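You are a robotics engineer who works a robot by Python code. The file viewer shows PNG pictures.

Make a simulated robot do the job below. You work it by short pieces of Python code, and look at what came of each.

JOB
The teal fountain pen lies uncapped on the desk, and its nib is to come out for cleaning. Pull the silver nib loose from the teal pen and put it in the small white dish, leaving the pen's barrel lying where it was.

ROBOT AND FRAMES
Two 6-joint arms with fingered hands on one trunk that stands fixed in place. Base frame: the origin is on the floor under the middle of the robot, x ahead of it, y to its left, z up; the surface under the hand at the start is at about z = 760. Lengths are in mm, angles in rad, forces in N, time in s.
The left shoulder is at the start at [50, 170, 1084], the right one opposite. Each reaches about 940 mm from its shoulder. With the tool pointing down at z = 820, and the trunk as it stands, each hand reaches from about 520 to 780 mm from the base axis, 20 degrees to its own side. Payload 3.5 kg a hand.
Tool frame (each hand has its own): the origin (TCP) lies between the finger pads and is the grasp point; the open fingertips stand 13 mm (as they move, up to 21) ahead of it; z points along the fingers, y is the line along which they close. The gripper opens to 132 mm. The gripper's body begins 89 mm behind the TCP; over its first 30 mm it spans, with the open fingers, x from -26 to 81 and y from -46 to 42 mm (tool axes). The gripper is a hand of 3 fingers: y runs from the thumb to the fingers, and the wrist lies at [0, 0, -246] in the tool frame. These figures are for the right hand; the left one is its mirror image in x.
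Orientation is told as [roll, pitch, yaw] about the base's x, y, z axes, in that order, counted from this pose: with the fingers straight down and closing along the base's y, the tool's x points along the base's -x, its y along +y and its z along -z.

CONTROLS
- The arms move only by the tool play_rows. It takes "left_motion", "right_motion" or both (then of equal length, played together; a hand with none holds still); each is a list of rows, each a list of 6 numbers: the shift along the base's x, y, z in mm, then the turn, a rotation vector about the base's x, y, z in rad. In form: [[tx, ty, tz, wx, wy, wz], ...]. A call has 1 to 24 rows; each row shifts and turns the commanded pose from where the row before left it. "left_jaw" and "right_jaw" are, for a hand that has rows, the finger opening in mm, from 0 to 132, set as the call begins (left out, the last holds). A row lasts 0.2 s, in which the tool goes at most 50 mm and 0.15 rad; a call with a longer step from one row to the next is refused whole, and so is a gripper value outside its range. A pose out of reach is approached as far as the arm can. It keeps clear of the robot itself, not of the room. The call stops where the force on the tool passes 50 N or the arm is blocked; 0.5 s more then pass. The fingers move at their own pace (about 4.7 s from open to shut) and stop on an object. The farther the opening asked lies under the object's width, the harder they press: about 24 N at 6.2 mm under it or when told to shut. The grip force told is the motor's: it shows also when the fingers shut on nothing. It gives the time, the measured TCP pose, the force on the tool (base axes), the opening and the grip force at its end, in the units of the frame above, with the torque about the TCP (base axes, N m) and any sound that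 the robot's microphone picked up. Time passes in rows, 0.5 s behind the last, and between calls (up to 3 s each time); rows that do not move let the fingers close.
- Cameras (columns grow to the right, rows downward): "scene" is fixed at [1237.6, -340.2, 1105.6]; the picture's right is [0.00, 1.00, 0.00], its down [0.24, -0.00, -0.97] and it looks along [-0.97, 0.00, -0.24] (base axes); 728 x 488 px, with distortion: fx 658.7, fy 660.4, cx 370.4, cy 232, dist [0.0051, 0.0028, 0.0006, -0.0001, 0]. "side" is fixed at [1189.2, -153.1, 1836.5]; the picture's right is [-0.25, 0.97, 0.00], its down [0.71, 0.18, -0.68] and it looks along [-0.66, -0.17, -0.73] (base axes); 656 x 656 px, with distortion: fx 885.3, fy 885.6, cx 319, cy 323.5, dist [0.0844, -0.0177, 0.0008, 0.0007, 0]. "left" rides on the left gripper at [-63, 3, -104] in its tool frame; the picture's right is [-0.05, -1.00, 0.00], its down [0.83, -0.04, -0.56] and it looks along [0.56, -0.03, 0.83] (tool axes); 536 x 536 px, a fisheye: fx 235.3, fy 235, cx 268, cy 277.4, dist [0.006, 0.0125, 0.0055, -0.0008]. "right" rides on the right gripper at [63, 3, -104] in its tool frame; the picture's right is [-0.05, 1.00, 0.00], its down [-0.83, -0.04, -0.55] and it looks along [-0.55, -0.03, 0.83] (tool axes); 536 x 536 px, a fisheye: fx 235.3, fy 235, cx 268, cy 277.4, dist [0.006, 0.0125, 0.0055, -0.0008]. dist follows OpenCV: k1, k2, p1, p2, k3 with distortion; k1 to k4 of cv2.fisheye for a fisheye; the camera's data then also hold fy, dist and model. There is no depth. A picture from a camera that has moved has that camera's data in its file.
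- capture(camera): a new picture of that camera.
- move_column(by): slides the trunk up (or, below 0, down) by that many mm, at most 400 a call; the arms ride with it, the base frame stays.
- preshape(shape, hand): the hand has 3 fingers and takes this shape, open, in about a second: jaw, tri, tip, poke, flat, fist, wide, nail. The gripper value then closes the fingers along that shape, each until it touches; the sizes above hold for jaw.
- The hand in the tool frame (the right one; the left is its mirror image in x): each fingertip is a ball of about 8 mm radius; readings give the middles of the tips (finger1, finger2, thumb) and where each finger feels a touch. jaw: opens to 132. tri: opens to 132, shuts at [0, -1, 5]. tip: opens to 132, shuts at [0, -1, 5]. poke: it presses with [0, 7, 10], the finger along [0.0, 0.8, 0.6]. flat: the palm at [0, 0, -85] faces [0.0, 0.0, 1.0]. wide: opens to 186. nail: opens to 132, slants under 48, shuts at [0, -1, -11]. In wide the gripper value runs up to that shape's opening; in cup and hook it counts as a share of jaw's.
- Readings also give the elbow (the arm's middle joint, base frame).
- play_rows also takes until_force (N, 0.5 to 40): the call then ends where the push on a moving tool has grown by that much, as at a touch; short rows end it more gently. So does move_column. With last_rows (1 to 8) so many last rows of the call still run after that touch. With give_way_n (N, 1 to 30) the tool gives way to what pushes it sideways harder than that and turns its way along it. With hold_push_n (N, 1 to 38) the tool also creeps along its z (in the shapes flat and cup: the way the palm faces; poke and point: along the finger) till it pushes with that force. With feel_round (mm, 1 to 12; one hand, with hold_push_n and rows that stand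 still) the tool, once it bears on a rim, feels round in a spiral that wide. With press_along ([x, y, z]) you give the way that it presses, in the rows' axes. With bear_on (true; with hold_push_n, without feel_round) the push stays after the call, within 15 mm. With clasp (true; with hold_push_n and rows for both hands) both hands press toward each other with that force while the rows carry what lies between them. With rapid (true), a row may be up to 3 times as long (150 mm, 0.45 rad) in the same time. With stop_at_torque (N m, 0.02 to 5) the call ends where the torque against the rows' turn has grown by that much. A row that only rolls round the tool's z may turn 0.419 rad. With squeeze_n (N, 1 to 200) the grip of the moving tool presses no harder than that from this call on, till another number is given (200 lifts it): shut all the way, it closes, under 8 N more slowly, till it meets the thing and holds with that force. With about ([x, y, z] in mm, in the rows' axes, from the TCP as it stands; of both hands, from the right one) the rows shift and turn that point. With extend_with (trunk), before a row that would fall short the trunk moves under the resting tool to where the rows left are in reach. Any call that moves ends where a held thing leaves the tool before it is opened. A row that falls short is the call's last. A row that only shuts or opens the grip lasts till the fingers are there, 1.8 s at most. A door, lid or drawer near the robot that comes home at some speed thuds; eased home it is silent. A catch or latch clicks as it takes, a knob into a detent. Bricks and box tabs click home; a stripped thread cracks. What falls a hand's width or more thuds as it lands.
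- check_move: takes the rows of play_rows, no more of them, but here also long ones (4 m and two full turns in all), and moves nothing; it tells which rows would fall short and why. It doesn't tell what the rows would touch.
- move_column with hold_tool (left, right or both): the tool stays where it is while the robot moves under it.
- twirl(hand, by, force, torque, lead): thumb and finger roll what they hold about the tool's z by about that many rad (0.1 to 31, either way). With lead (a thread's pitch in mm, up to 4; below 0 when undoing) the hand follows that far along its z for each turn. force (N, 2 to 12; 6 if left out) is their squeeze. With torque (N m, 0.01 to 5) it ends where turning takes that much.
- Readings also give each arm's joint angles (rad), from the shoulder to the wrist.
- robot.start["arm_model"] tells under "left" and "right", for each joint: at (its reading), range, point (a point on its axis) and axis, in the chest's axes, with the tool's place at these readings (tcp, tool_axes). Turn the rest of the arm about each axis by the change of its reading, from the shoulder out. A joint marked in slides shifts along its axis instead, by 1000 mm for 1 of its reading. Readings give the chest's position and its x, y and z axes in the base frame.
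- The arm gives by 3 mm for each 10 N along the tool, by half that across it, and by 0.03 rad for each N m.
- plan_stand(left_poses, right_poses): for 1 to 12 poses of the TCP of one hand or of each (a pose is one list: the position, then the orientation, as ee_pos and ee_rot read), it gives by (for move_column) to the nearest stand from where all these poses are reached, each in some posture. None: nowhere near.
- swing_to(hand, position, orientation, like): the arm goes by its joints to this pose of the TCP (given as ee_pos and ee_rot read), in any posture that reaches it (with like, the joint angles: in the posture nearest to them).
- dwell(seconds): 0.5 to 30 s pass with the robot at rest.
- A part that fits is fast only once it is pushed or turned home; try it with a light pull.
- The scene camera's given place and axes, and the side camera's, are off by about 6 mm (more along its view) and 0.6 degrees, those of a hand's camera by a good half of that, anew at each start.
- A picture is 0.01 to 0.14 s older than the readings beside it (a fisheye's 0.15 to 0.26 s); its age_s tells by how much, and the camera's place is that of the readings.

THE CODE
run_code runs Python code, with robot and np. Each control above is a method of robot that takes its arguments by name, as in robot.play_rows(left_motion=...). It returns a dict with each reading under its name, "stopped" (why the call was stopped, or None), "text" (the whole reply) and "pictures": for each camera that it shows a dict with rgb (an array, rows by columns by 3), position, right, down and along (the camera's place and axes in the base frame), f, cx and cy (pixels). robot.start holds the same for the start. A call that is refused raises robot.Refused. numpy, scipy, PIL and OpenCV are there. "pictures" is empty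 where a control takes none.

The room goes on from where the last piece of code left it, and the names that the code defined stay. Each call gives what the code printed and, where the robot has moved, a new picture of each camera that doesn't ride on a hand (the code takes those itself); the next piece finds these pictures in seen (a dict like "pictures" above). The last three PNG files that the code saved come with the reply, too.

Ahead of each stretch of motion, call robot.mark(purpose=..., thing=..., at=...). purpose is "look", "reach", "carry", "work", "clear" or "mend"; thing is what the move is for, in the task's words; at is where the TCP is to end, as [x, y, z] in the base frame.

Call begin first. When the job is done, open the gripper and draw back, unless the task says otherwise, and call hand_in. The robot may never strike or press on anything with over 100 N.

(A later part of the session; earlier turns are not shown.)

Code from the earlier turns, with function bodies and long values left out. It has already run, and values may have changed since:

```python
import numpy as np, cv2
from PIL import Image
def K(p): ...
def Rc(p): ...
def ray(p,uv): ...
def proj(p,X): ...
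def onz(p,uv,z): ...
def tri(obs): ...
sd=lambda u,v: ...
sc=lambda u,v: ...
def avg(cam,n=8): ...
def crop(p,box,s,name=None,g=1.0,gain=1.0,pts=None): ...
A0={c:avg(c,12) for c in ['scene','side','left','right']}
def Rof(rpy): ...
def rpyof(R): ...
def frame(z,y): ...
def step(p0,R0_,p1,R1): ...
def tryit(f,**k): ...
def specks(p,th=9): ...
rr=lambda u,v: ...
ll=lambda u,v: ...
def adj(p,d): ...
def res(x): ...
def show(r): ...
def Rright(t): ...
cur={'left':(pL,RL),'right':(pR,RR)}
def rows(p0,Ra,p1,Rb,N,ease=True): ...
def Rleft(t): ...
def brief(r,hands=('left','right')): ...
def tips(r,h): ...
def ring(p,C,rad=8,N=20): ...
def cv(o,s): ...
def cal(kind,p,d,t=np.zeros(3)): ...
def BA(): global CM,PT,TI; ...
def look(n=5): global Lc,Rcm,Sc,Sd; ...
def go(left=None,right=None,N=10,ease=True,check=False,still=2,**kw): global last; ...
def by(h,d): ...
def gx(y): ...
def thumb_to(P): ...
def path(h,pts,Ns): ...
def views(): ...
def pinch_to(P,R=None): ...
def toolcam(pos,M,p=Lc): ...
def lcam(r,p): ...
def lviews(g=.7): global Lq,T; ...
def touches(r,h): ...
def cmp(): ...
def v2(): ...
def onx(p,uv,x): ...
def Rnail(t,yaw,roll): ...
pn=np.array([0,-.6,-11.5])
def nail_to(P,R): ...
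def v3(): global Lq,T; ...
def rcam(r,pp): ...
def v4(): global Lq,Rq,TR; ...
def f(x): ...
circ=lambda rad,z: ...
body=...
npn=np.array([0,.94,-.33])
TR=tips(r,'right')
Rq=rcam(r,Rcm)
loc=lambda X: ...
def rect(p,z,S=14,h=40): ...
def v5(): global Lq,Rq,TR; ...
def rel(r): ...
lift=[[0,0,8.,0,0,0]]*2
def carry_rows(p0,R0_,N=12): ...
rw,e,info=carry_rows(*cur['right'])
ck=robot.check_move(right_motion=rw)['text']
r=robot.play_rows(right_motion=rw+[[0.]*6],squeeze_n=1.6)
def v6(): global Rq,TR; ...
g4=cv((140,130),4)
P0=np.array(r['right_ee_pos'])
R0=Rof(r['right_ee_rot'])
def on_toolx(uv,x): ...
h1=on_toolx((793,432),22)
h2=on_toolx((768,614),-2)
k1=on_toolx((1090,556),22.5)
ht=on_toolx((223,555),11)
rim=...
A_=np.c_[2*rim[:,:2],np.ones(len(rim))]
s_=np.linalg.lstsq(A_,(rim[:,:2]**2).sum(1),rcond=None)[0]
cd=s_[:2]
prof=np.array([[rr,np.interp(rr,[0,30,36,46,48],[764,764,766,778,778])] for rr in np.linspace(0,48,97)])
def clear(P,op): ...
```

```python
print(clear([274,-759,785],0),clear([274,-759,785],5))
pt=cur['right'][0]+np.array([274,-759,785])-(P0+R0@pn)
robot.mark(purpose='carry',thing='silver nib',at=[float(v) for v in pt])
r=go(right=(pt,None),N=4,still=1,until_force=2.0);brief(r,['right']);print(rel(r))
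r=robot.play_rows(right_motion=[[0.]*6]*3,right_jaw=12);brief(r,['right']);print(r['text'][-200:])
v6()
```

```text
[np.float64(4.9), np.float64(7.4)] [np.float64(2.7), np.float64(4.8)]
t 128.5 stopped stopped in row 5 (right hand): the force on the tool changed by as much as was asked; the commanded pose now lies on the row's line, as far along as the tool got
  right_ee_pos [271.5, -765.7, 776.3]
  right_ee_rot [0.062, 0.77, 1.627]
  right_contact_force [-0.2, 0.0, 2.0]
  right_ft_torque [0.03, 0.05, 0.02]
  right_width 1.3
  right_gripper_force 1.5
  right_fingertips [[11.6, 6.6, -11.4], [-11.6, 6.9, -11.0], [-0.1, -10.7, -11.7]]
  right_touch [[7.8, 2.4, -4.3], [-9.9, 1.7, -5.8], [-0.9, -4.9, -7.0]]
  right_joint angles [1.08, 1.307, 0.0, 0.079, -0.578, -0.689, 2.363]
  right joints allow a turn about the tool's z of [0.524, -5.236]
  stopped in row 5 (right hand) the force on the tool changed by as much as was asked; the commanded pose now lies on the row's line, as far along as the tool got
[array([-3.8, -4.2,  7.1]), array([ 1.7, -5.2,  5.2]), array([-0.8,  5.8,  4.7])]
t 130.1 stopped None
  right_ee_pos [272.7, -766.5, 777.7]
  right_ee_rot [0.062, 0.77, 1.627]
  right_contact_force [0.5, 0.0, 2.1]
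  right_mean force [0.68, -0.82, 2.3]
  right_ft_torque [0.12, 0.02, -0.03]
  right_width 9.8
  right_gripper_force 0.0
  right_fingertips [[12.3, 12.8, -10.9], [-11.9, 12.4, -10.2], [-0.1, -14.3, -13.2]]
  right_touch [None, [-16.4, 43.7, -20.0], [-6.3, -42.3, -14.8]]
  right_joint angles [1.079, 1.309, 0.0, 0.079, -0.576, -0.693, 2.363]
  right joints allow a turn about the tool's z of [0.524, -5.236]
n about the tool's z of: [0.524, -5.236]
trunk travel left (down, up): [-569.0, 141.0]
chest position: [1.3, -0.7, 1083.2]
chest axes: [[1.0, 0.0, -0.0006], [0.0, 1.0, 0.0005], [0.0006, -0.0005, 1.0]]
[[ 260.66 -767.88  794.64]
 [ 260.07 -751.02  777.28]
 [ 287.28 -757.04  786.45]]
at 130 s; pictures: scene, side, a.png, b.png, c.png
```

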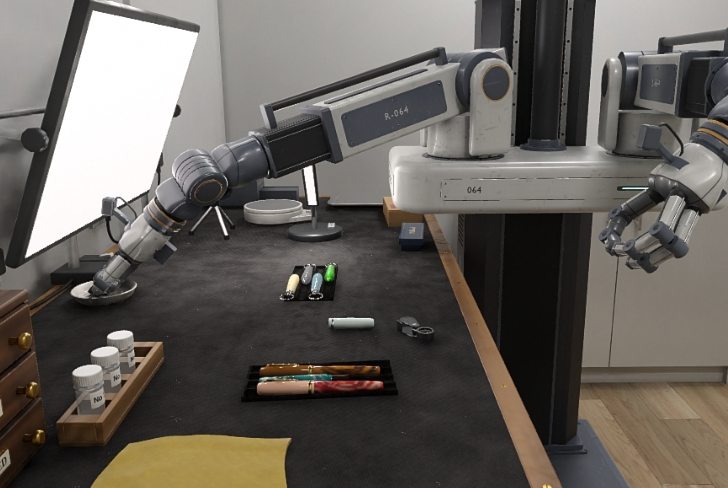

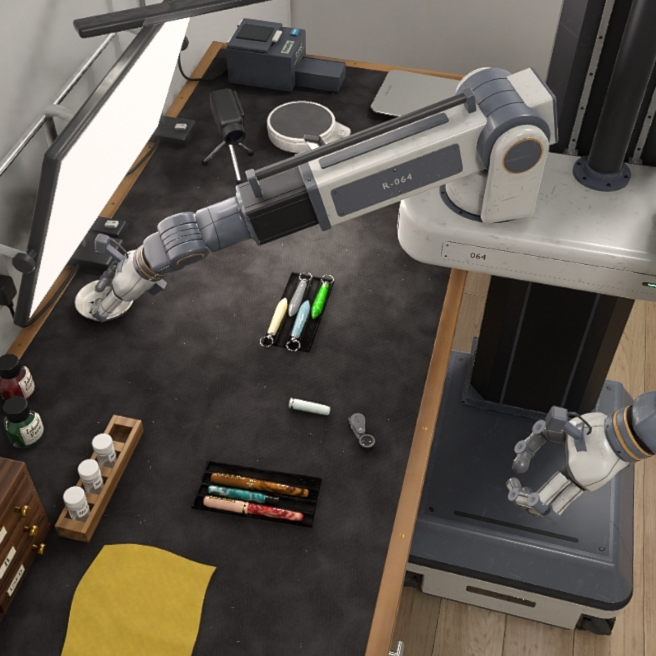

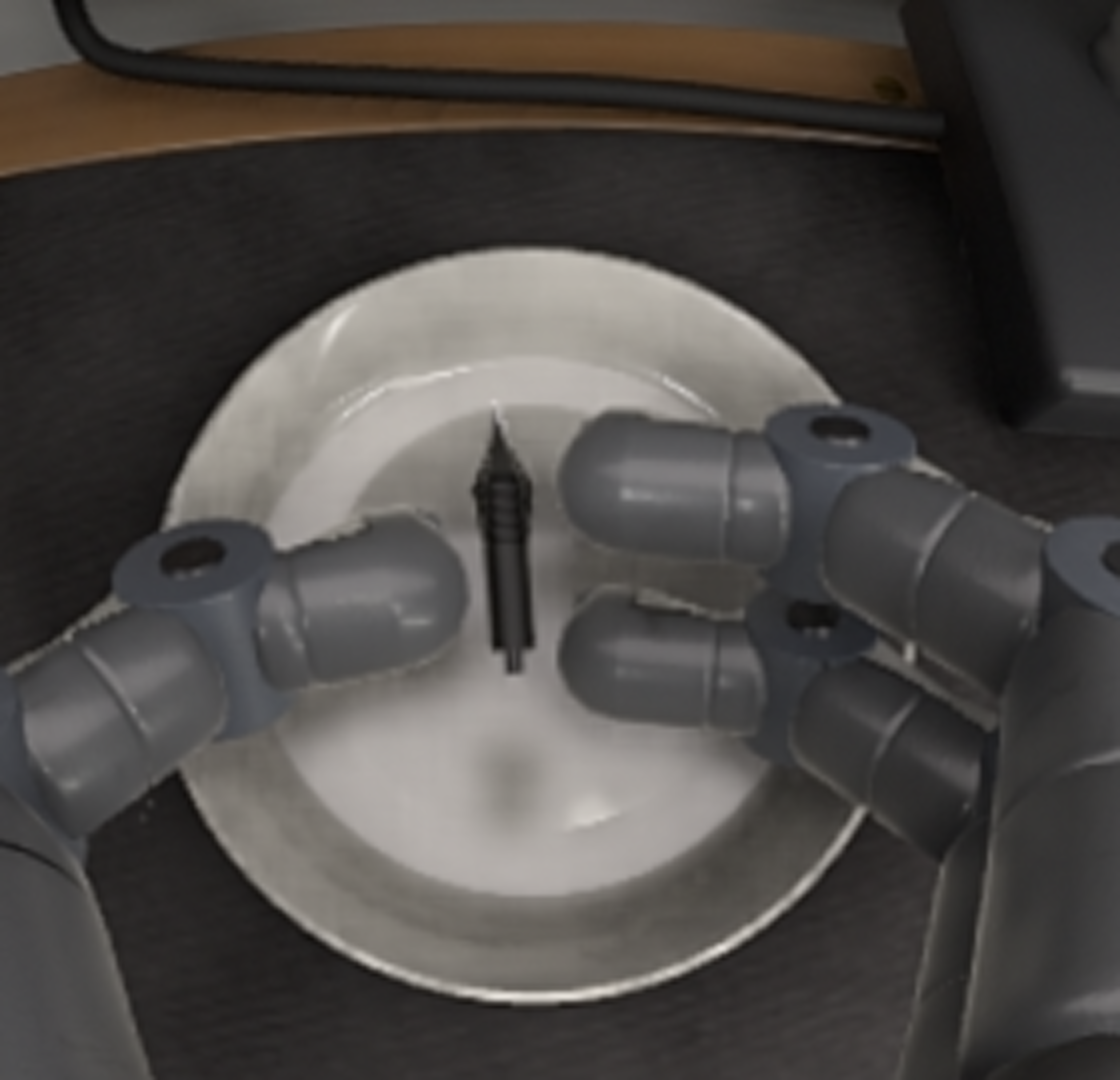

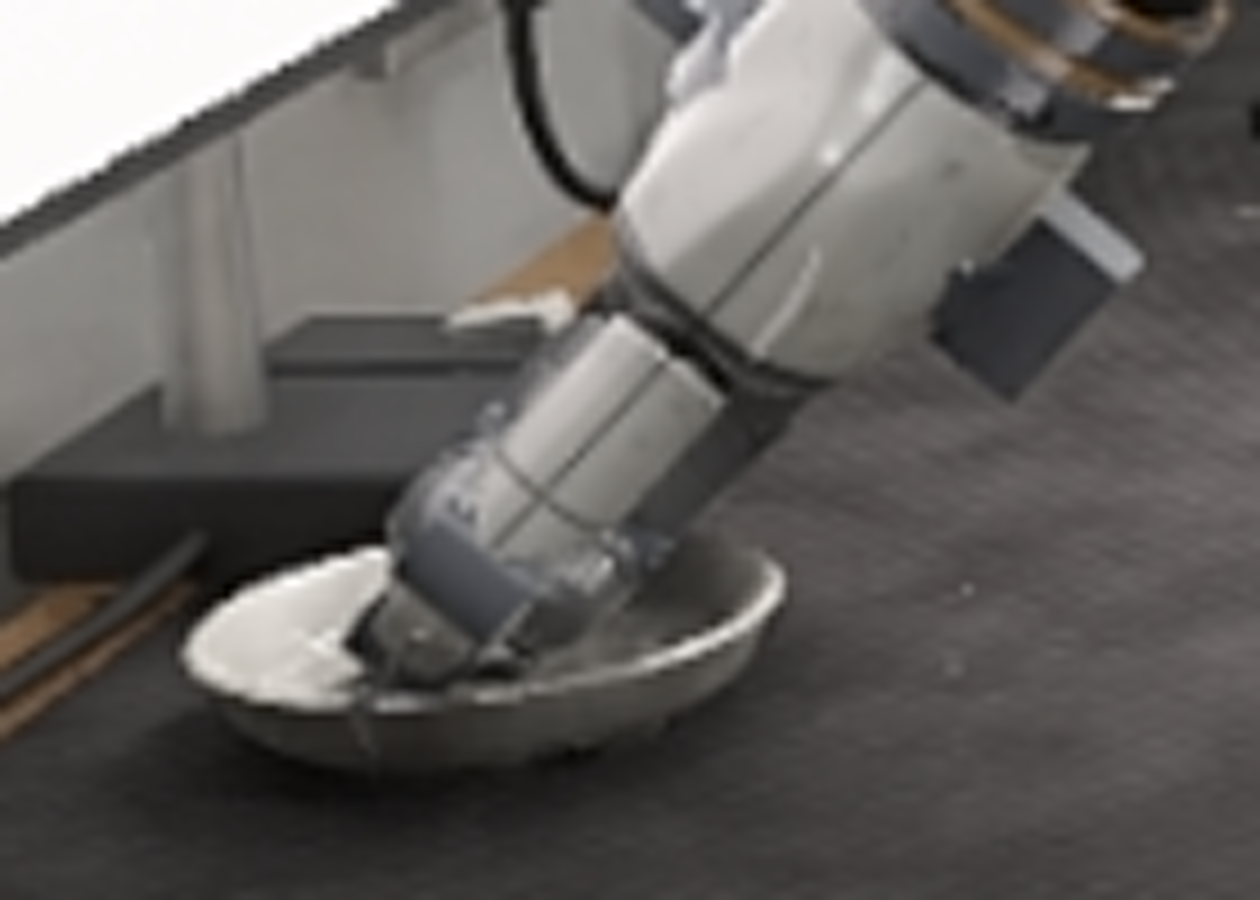

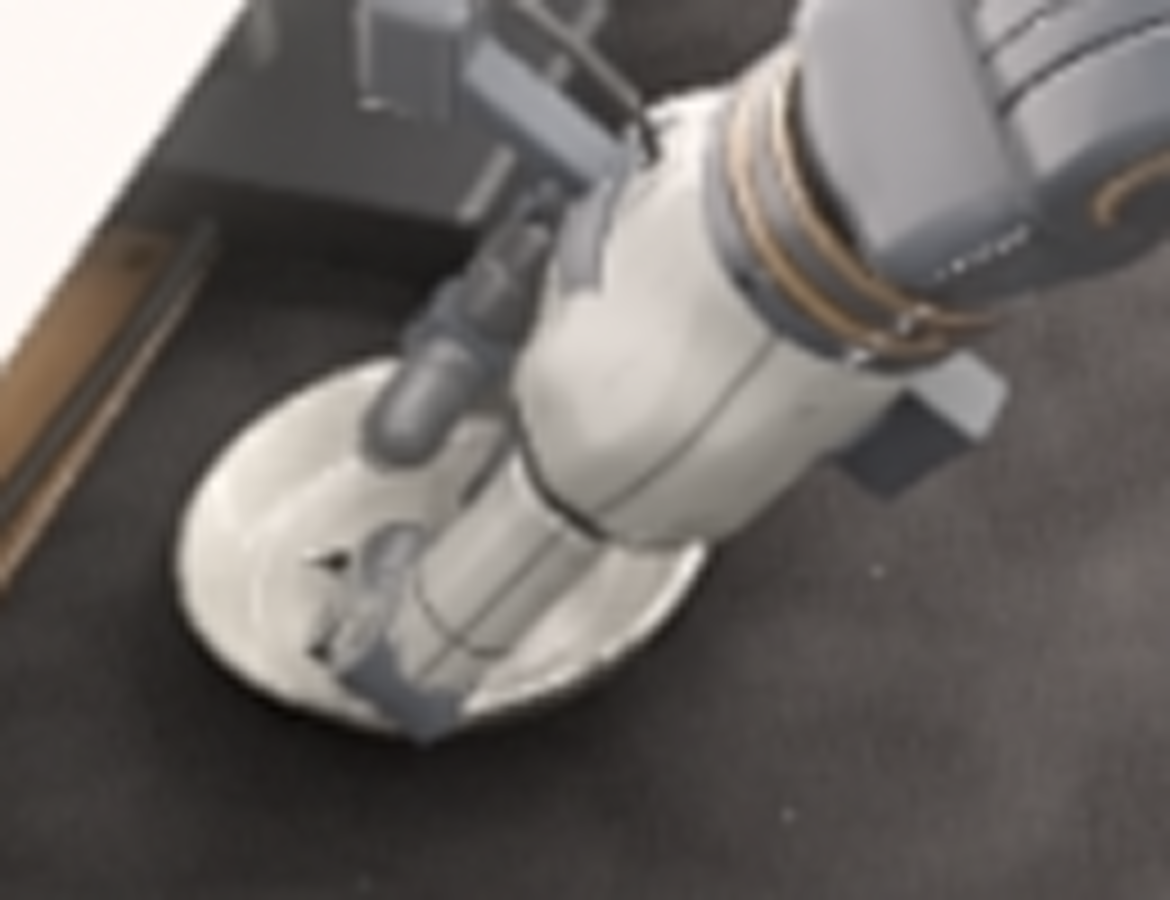

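```python
cur['right']=(np.array(r['right_ee_pos']),Rof(r['right_ee_rot']))
fin=nail_to([310,-650,890],Rnail(-26,-183,2.5))
robot.mark(purpose='clear',thing='small white dish',at=[float(v) for v in fin[0]])
r=go(right=(cur['right'][0]+[0,6,26],None),N=3,still=0);brief(r,['right'])
ck=go(right=fin,N=7,check=True);print(ck)
assert r['stopped'] is None and all(t is None for t in r.get('right_touch',[None])) and 'every row is in reach' in ck
r=go(right=fin,N=7,still=1,right_jaw=45);brief(r)
look(8);Rq=rcam(r,Rcm)
uv=proj(Rq,[272,-757,766])[0].astype(int);crop(Rq,(uv[0]-70,uv[1]-60,uv[0]+70,uv[1]+60),8,'a.png',g=.8)
Image.fromarray(np.vstack([crop(p,(40,265,400,545),3,g=.7) for p in(A0['side'],Sd)])).save('b.png')
Image.fromarray(np.vstack([crop(p,(220,305,450,415),6,g=.7) for p in(A0['scene'],Sc)])).save('c.png')
```

```text
t 131.5 stopped None
  right_ee_pos [272.8, -761.0, 802.5]
  right_ee_rot [0.062, 0.771, 1.627]
  right_contact_force [0.5, -0.6, -0.1]
  right_ft_torque [0.0, 0.04, -0.02]
  right_width 11.6
  right_gripper_force 0.0
  right_fingertips [[11.7, 13.0, -9.9], [-12.0, 14.5, -11.1], [0.0, -15.9, -12.3]]
  right_joint angles [1.075, 1.356, 0.0, 0.068, -0.55, -0.733, 2.33]
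  right joints allow a turn about the tool's z of [0.698, -5.236]
every row is in reach
right fingertips at the last pose, as now bent (base frame): [[295.0, -661.0, 893.0], [294.0, -639.0, 883.0], [324.0, -649.0, 888.0]]
t 133.3 stopped None
  left_ee_pos [539.4, -69.6, 898.9]
  left_ee_rot [0.004, -0.732, -1.495]
  left_contact_force [0.1, -0.4, 0.8]
  left_ft_torque [0.02, 0.01, -0.01]
  left_width 17.2
  left_gripper_force 0.1
  left_fingertips [[-11.6, 16.9, -9.1], [11.2, 17.1, -11.4], [-0.8, -17.9, -12.3]]
  left_joint angles [-0.157, 1.571, 0.0, 0.061, 0.717, -1.41, 0.175]
  right_ee_pos [307.4, -653.7, 879.5]
  right_ee_rot [0.049, 0.454, 1.616]
  right_contact_force [-0.2, 0.1, 0.1]
  right_ft_torque [-0.02, -0.04, -0.05]
  right_width 43.2
  right_gripper_force 0.2
  right_fingertips [[11.3, 30.5, -10.0], [-11.9, 30.8, -11.0], [0.8, -32.0, -12.6]]
  right_joint angles [0.956, 1.609, 0.0, 0.04, -0.295, -1.258, 2.192]
  right joints allow a turn about the tool's z of [0.698, -5.061]
at 133 s; pictures: scene, side, a.png, b.png, c.png
```

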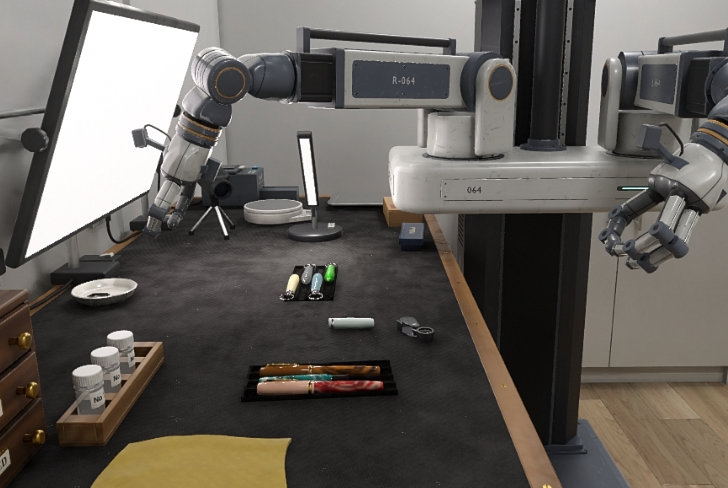

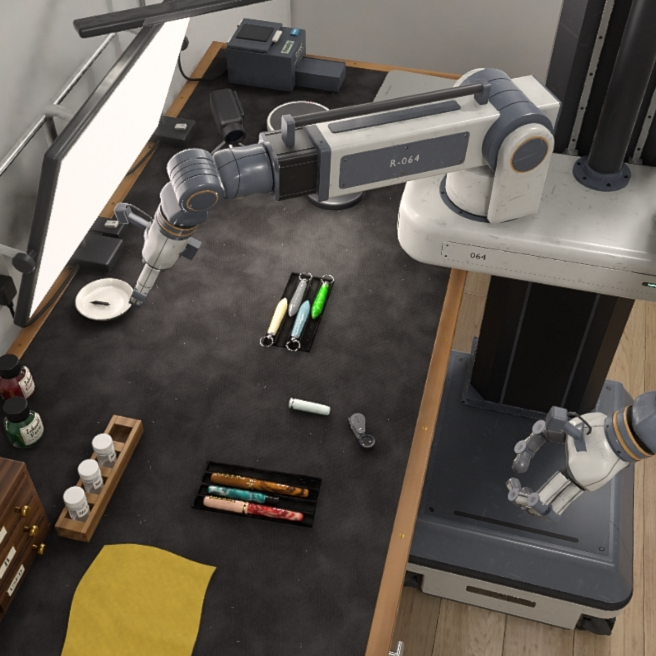

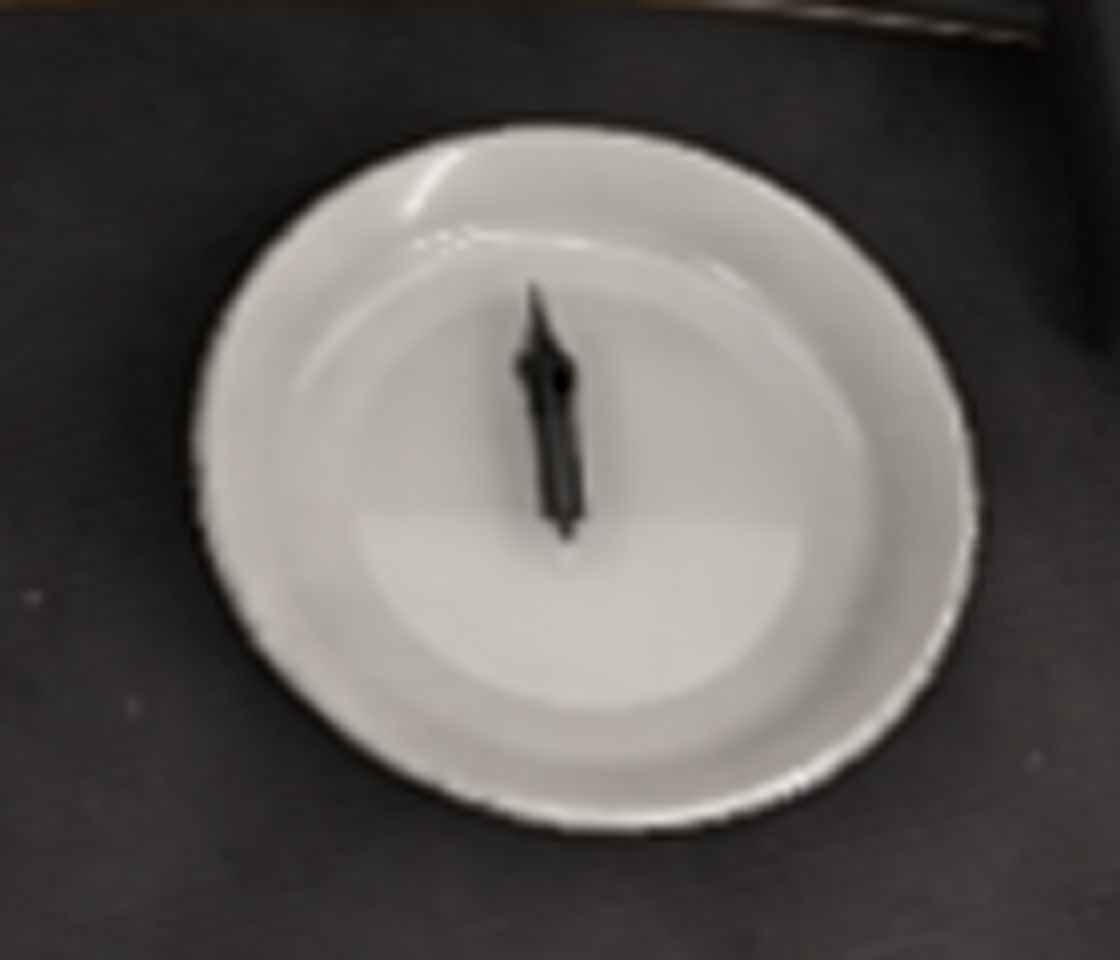

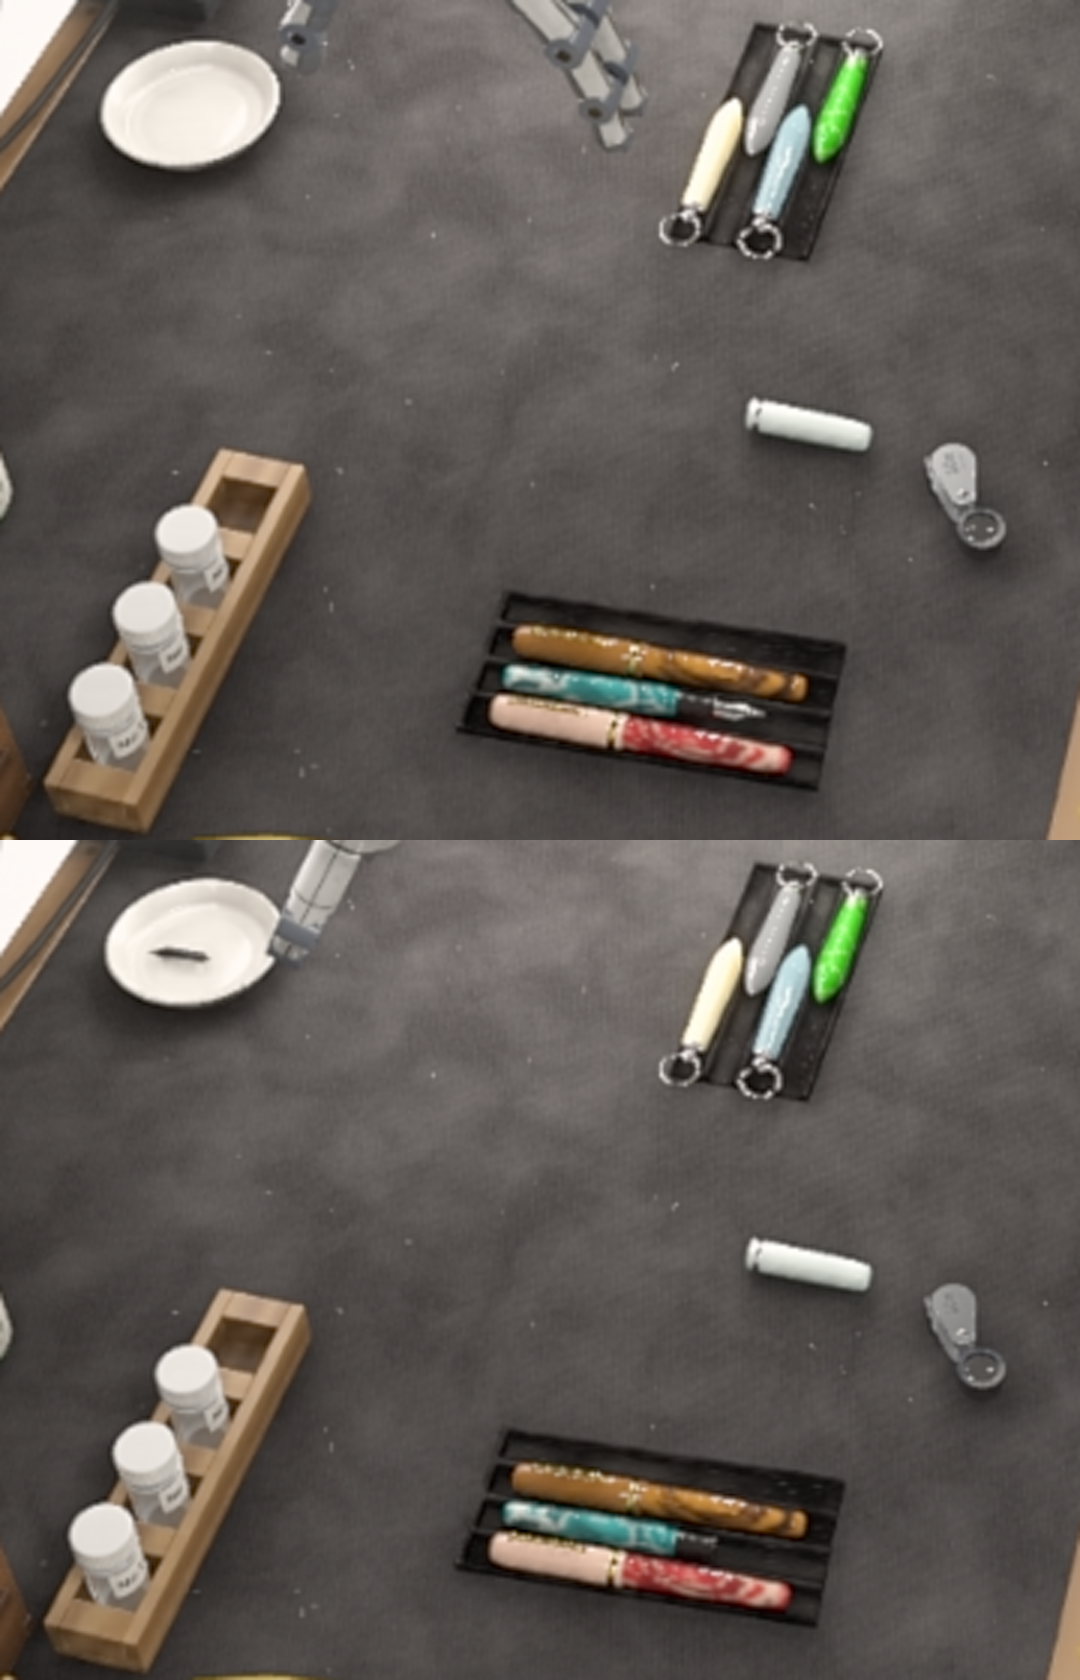

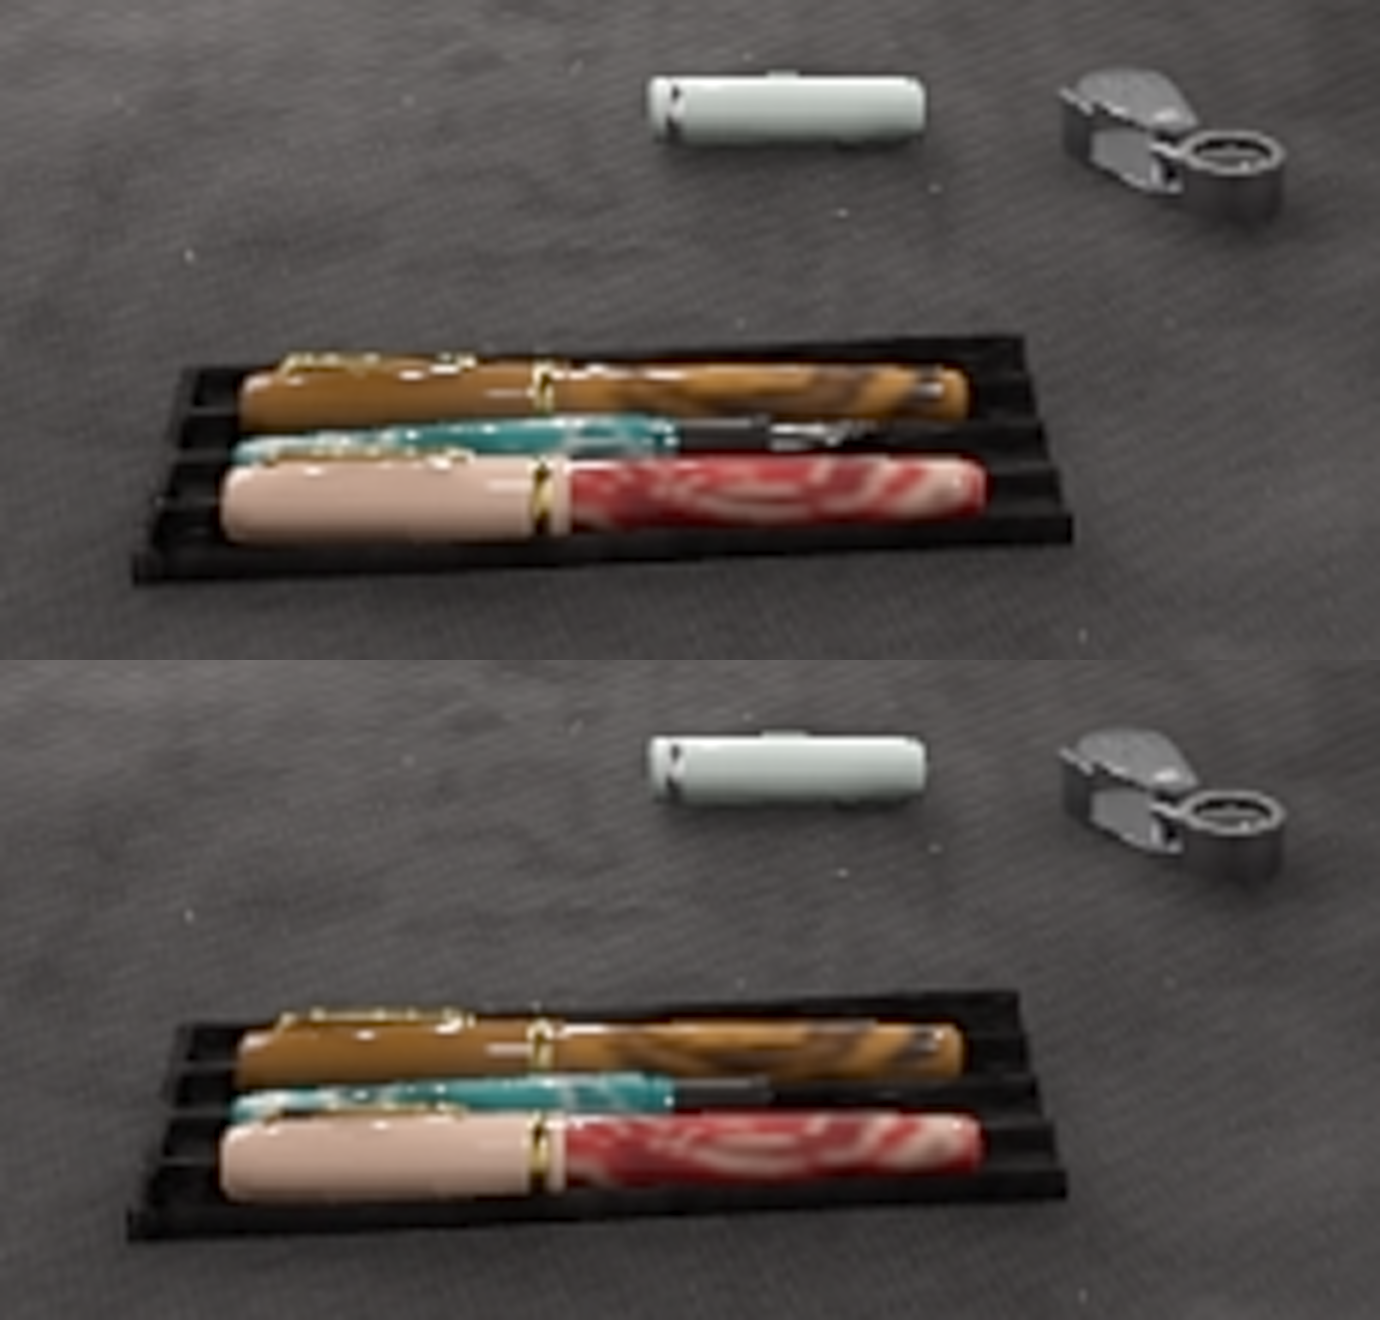

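Request:
hand_in()

```text
Handed in.
```

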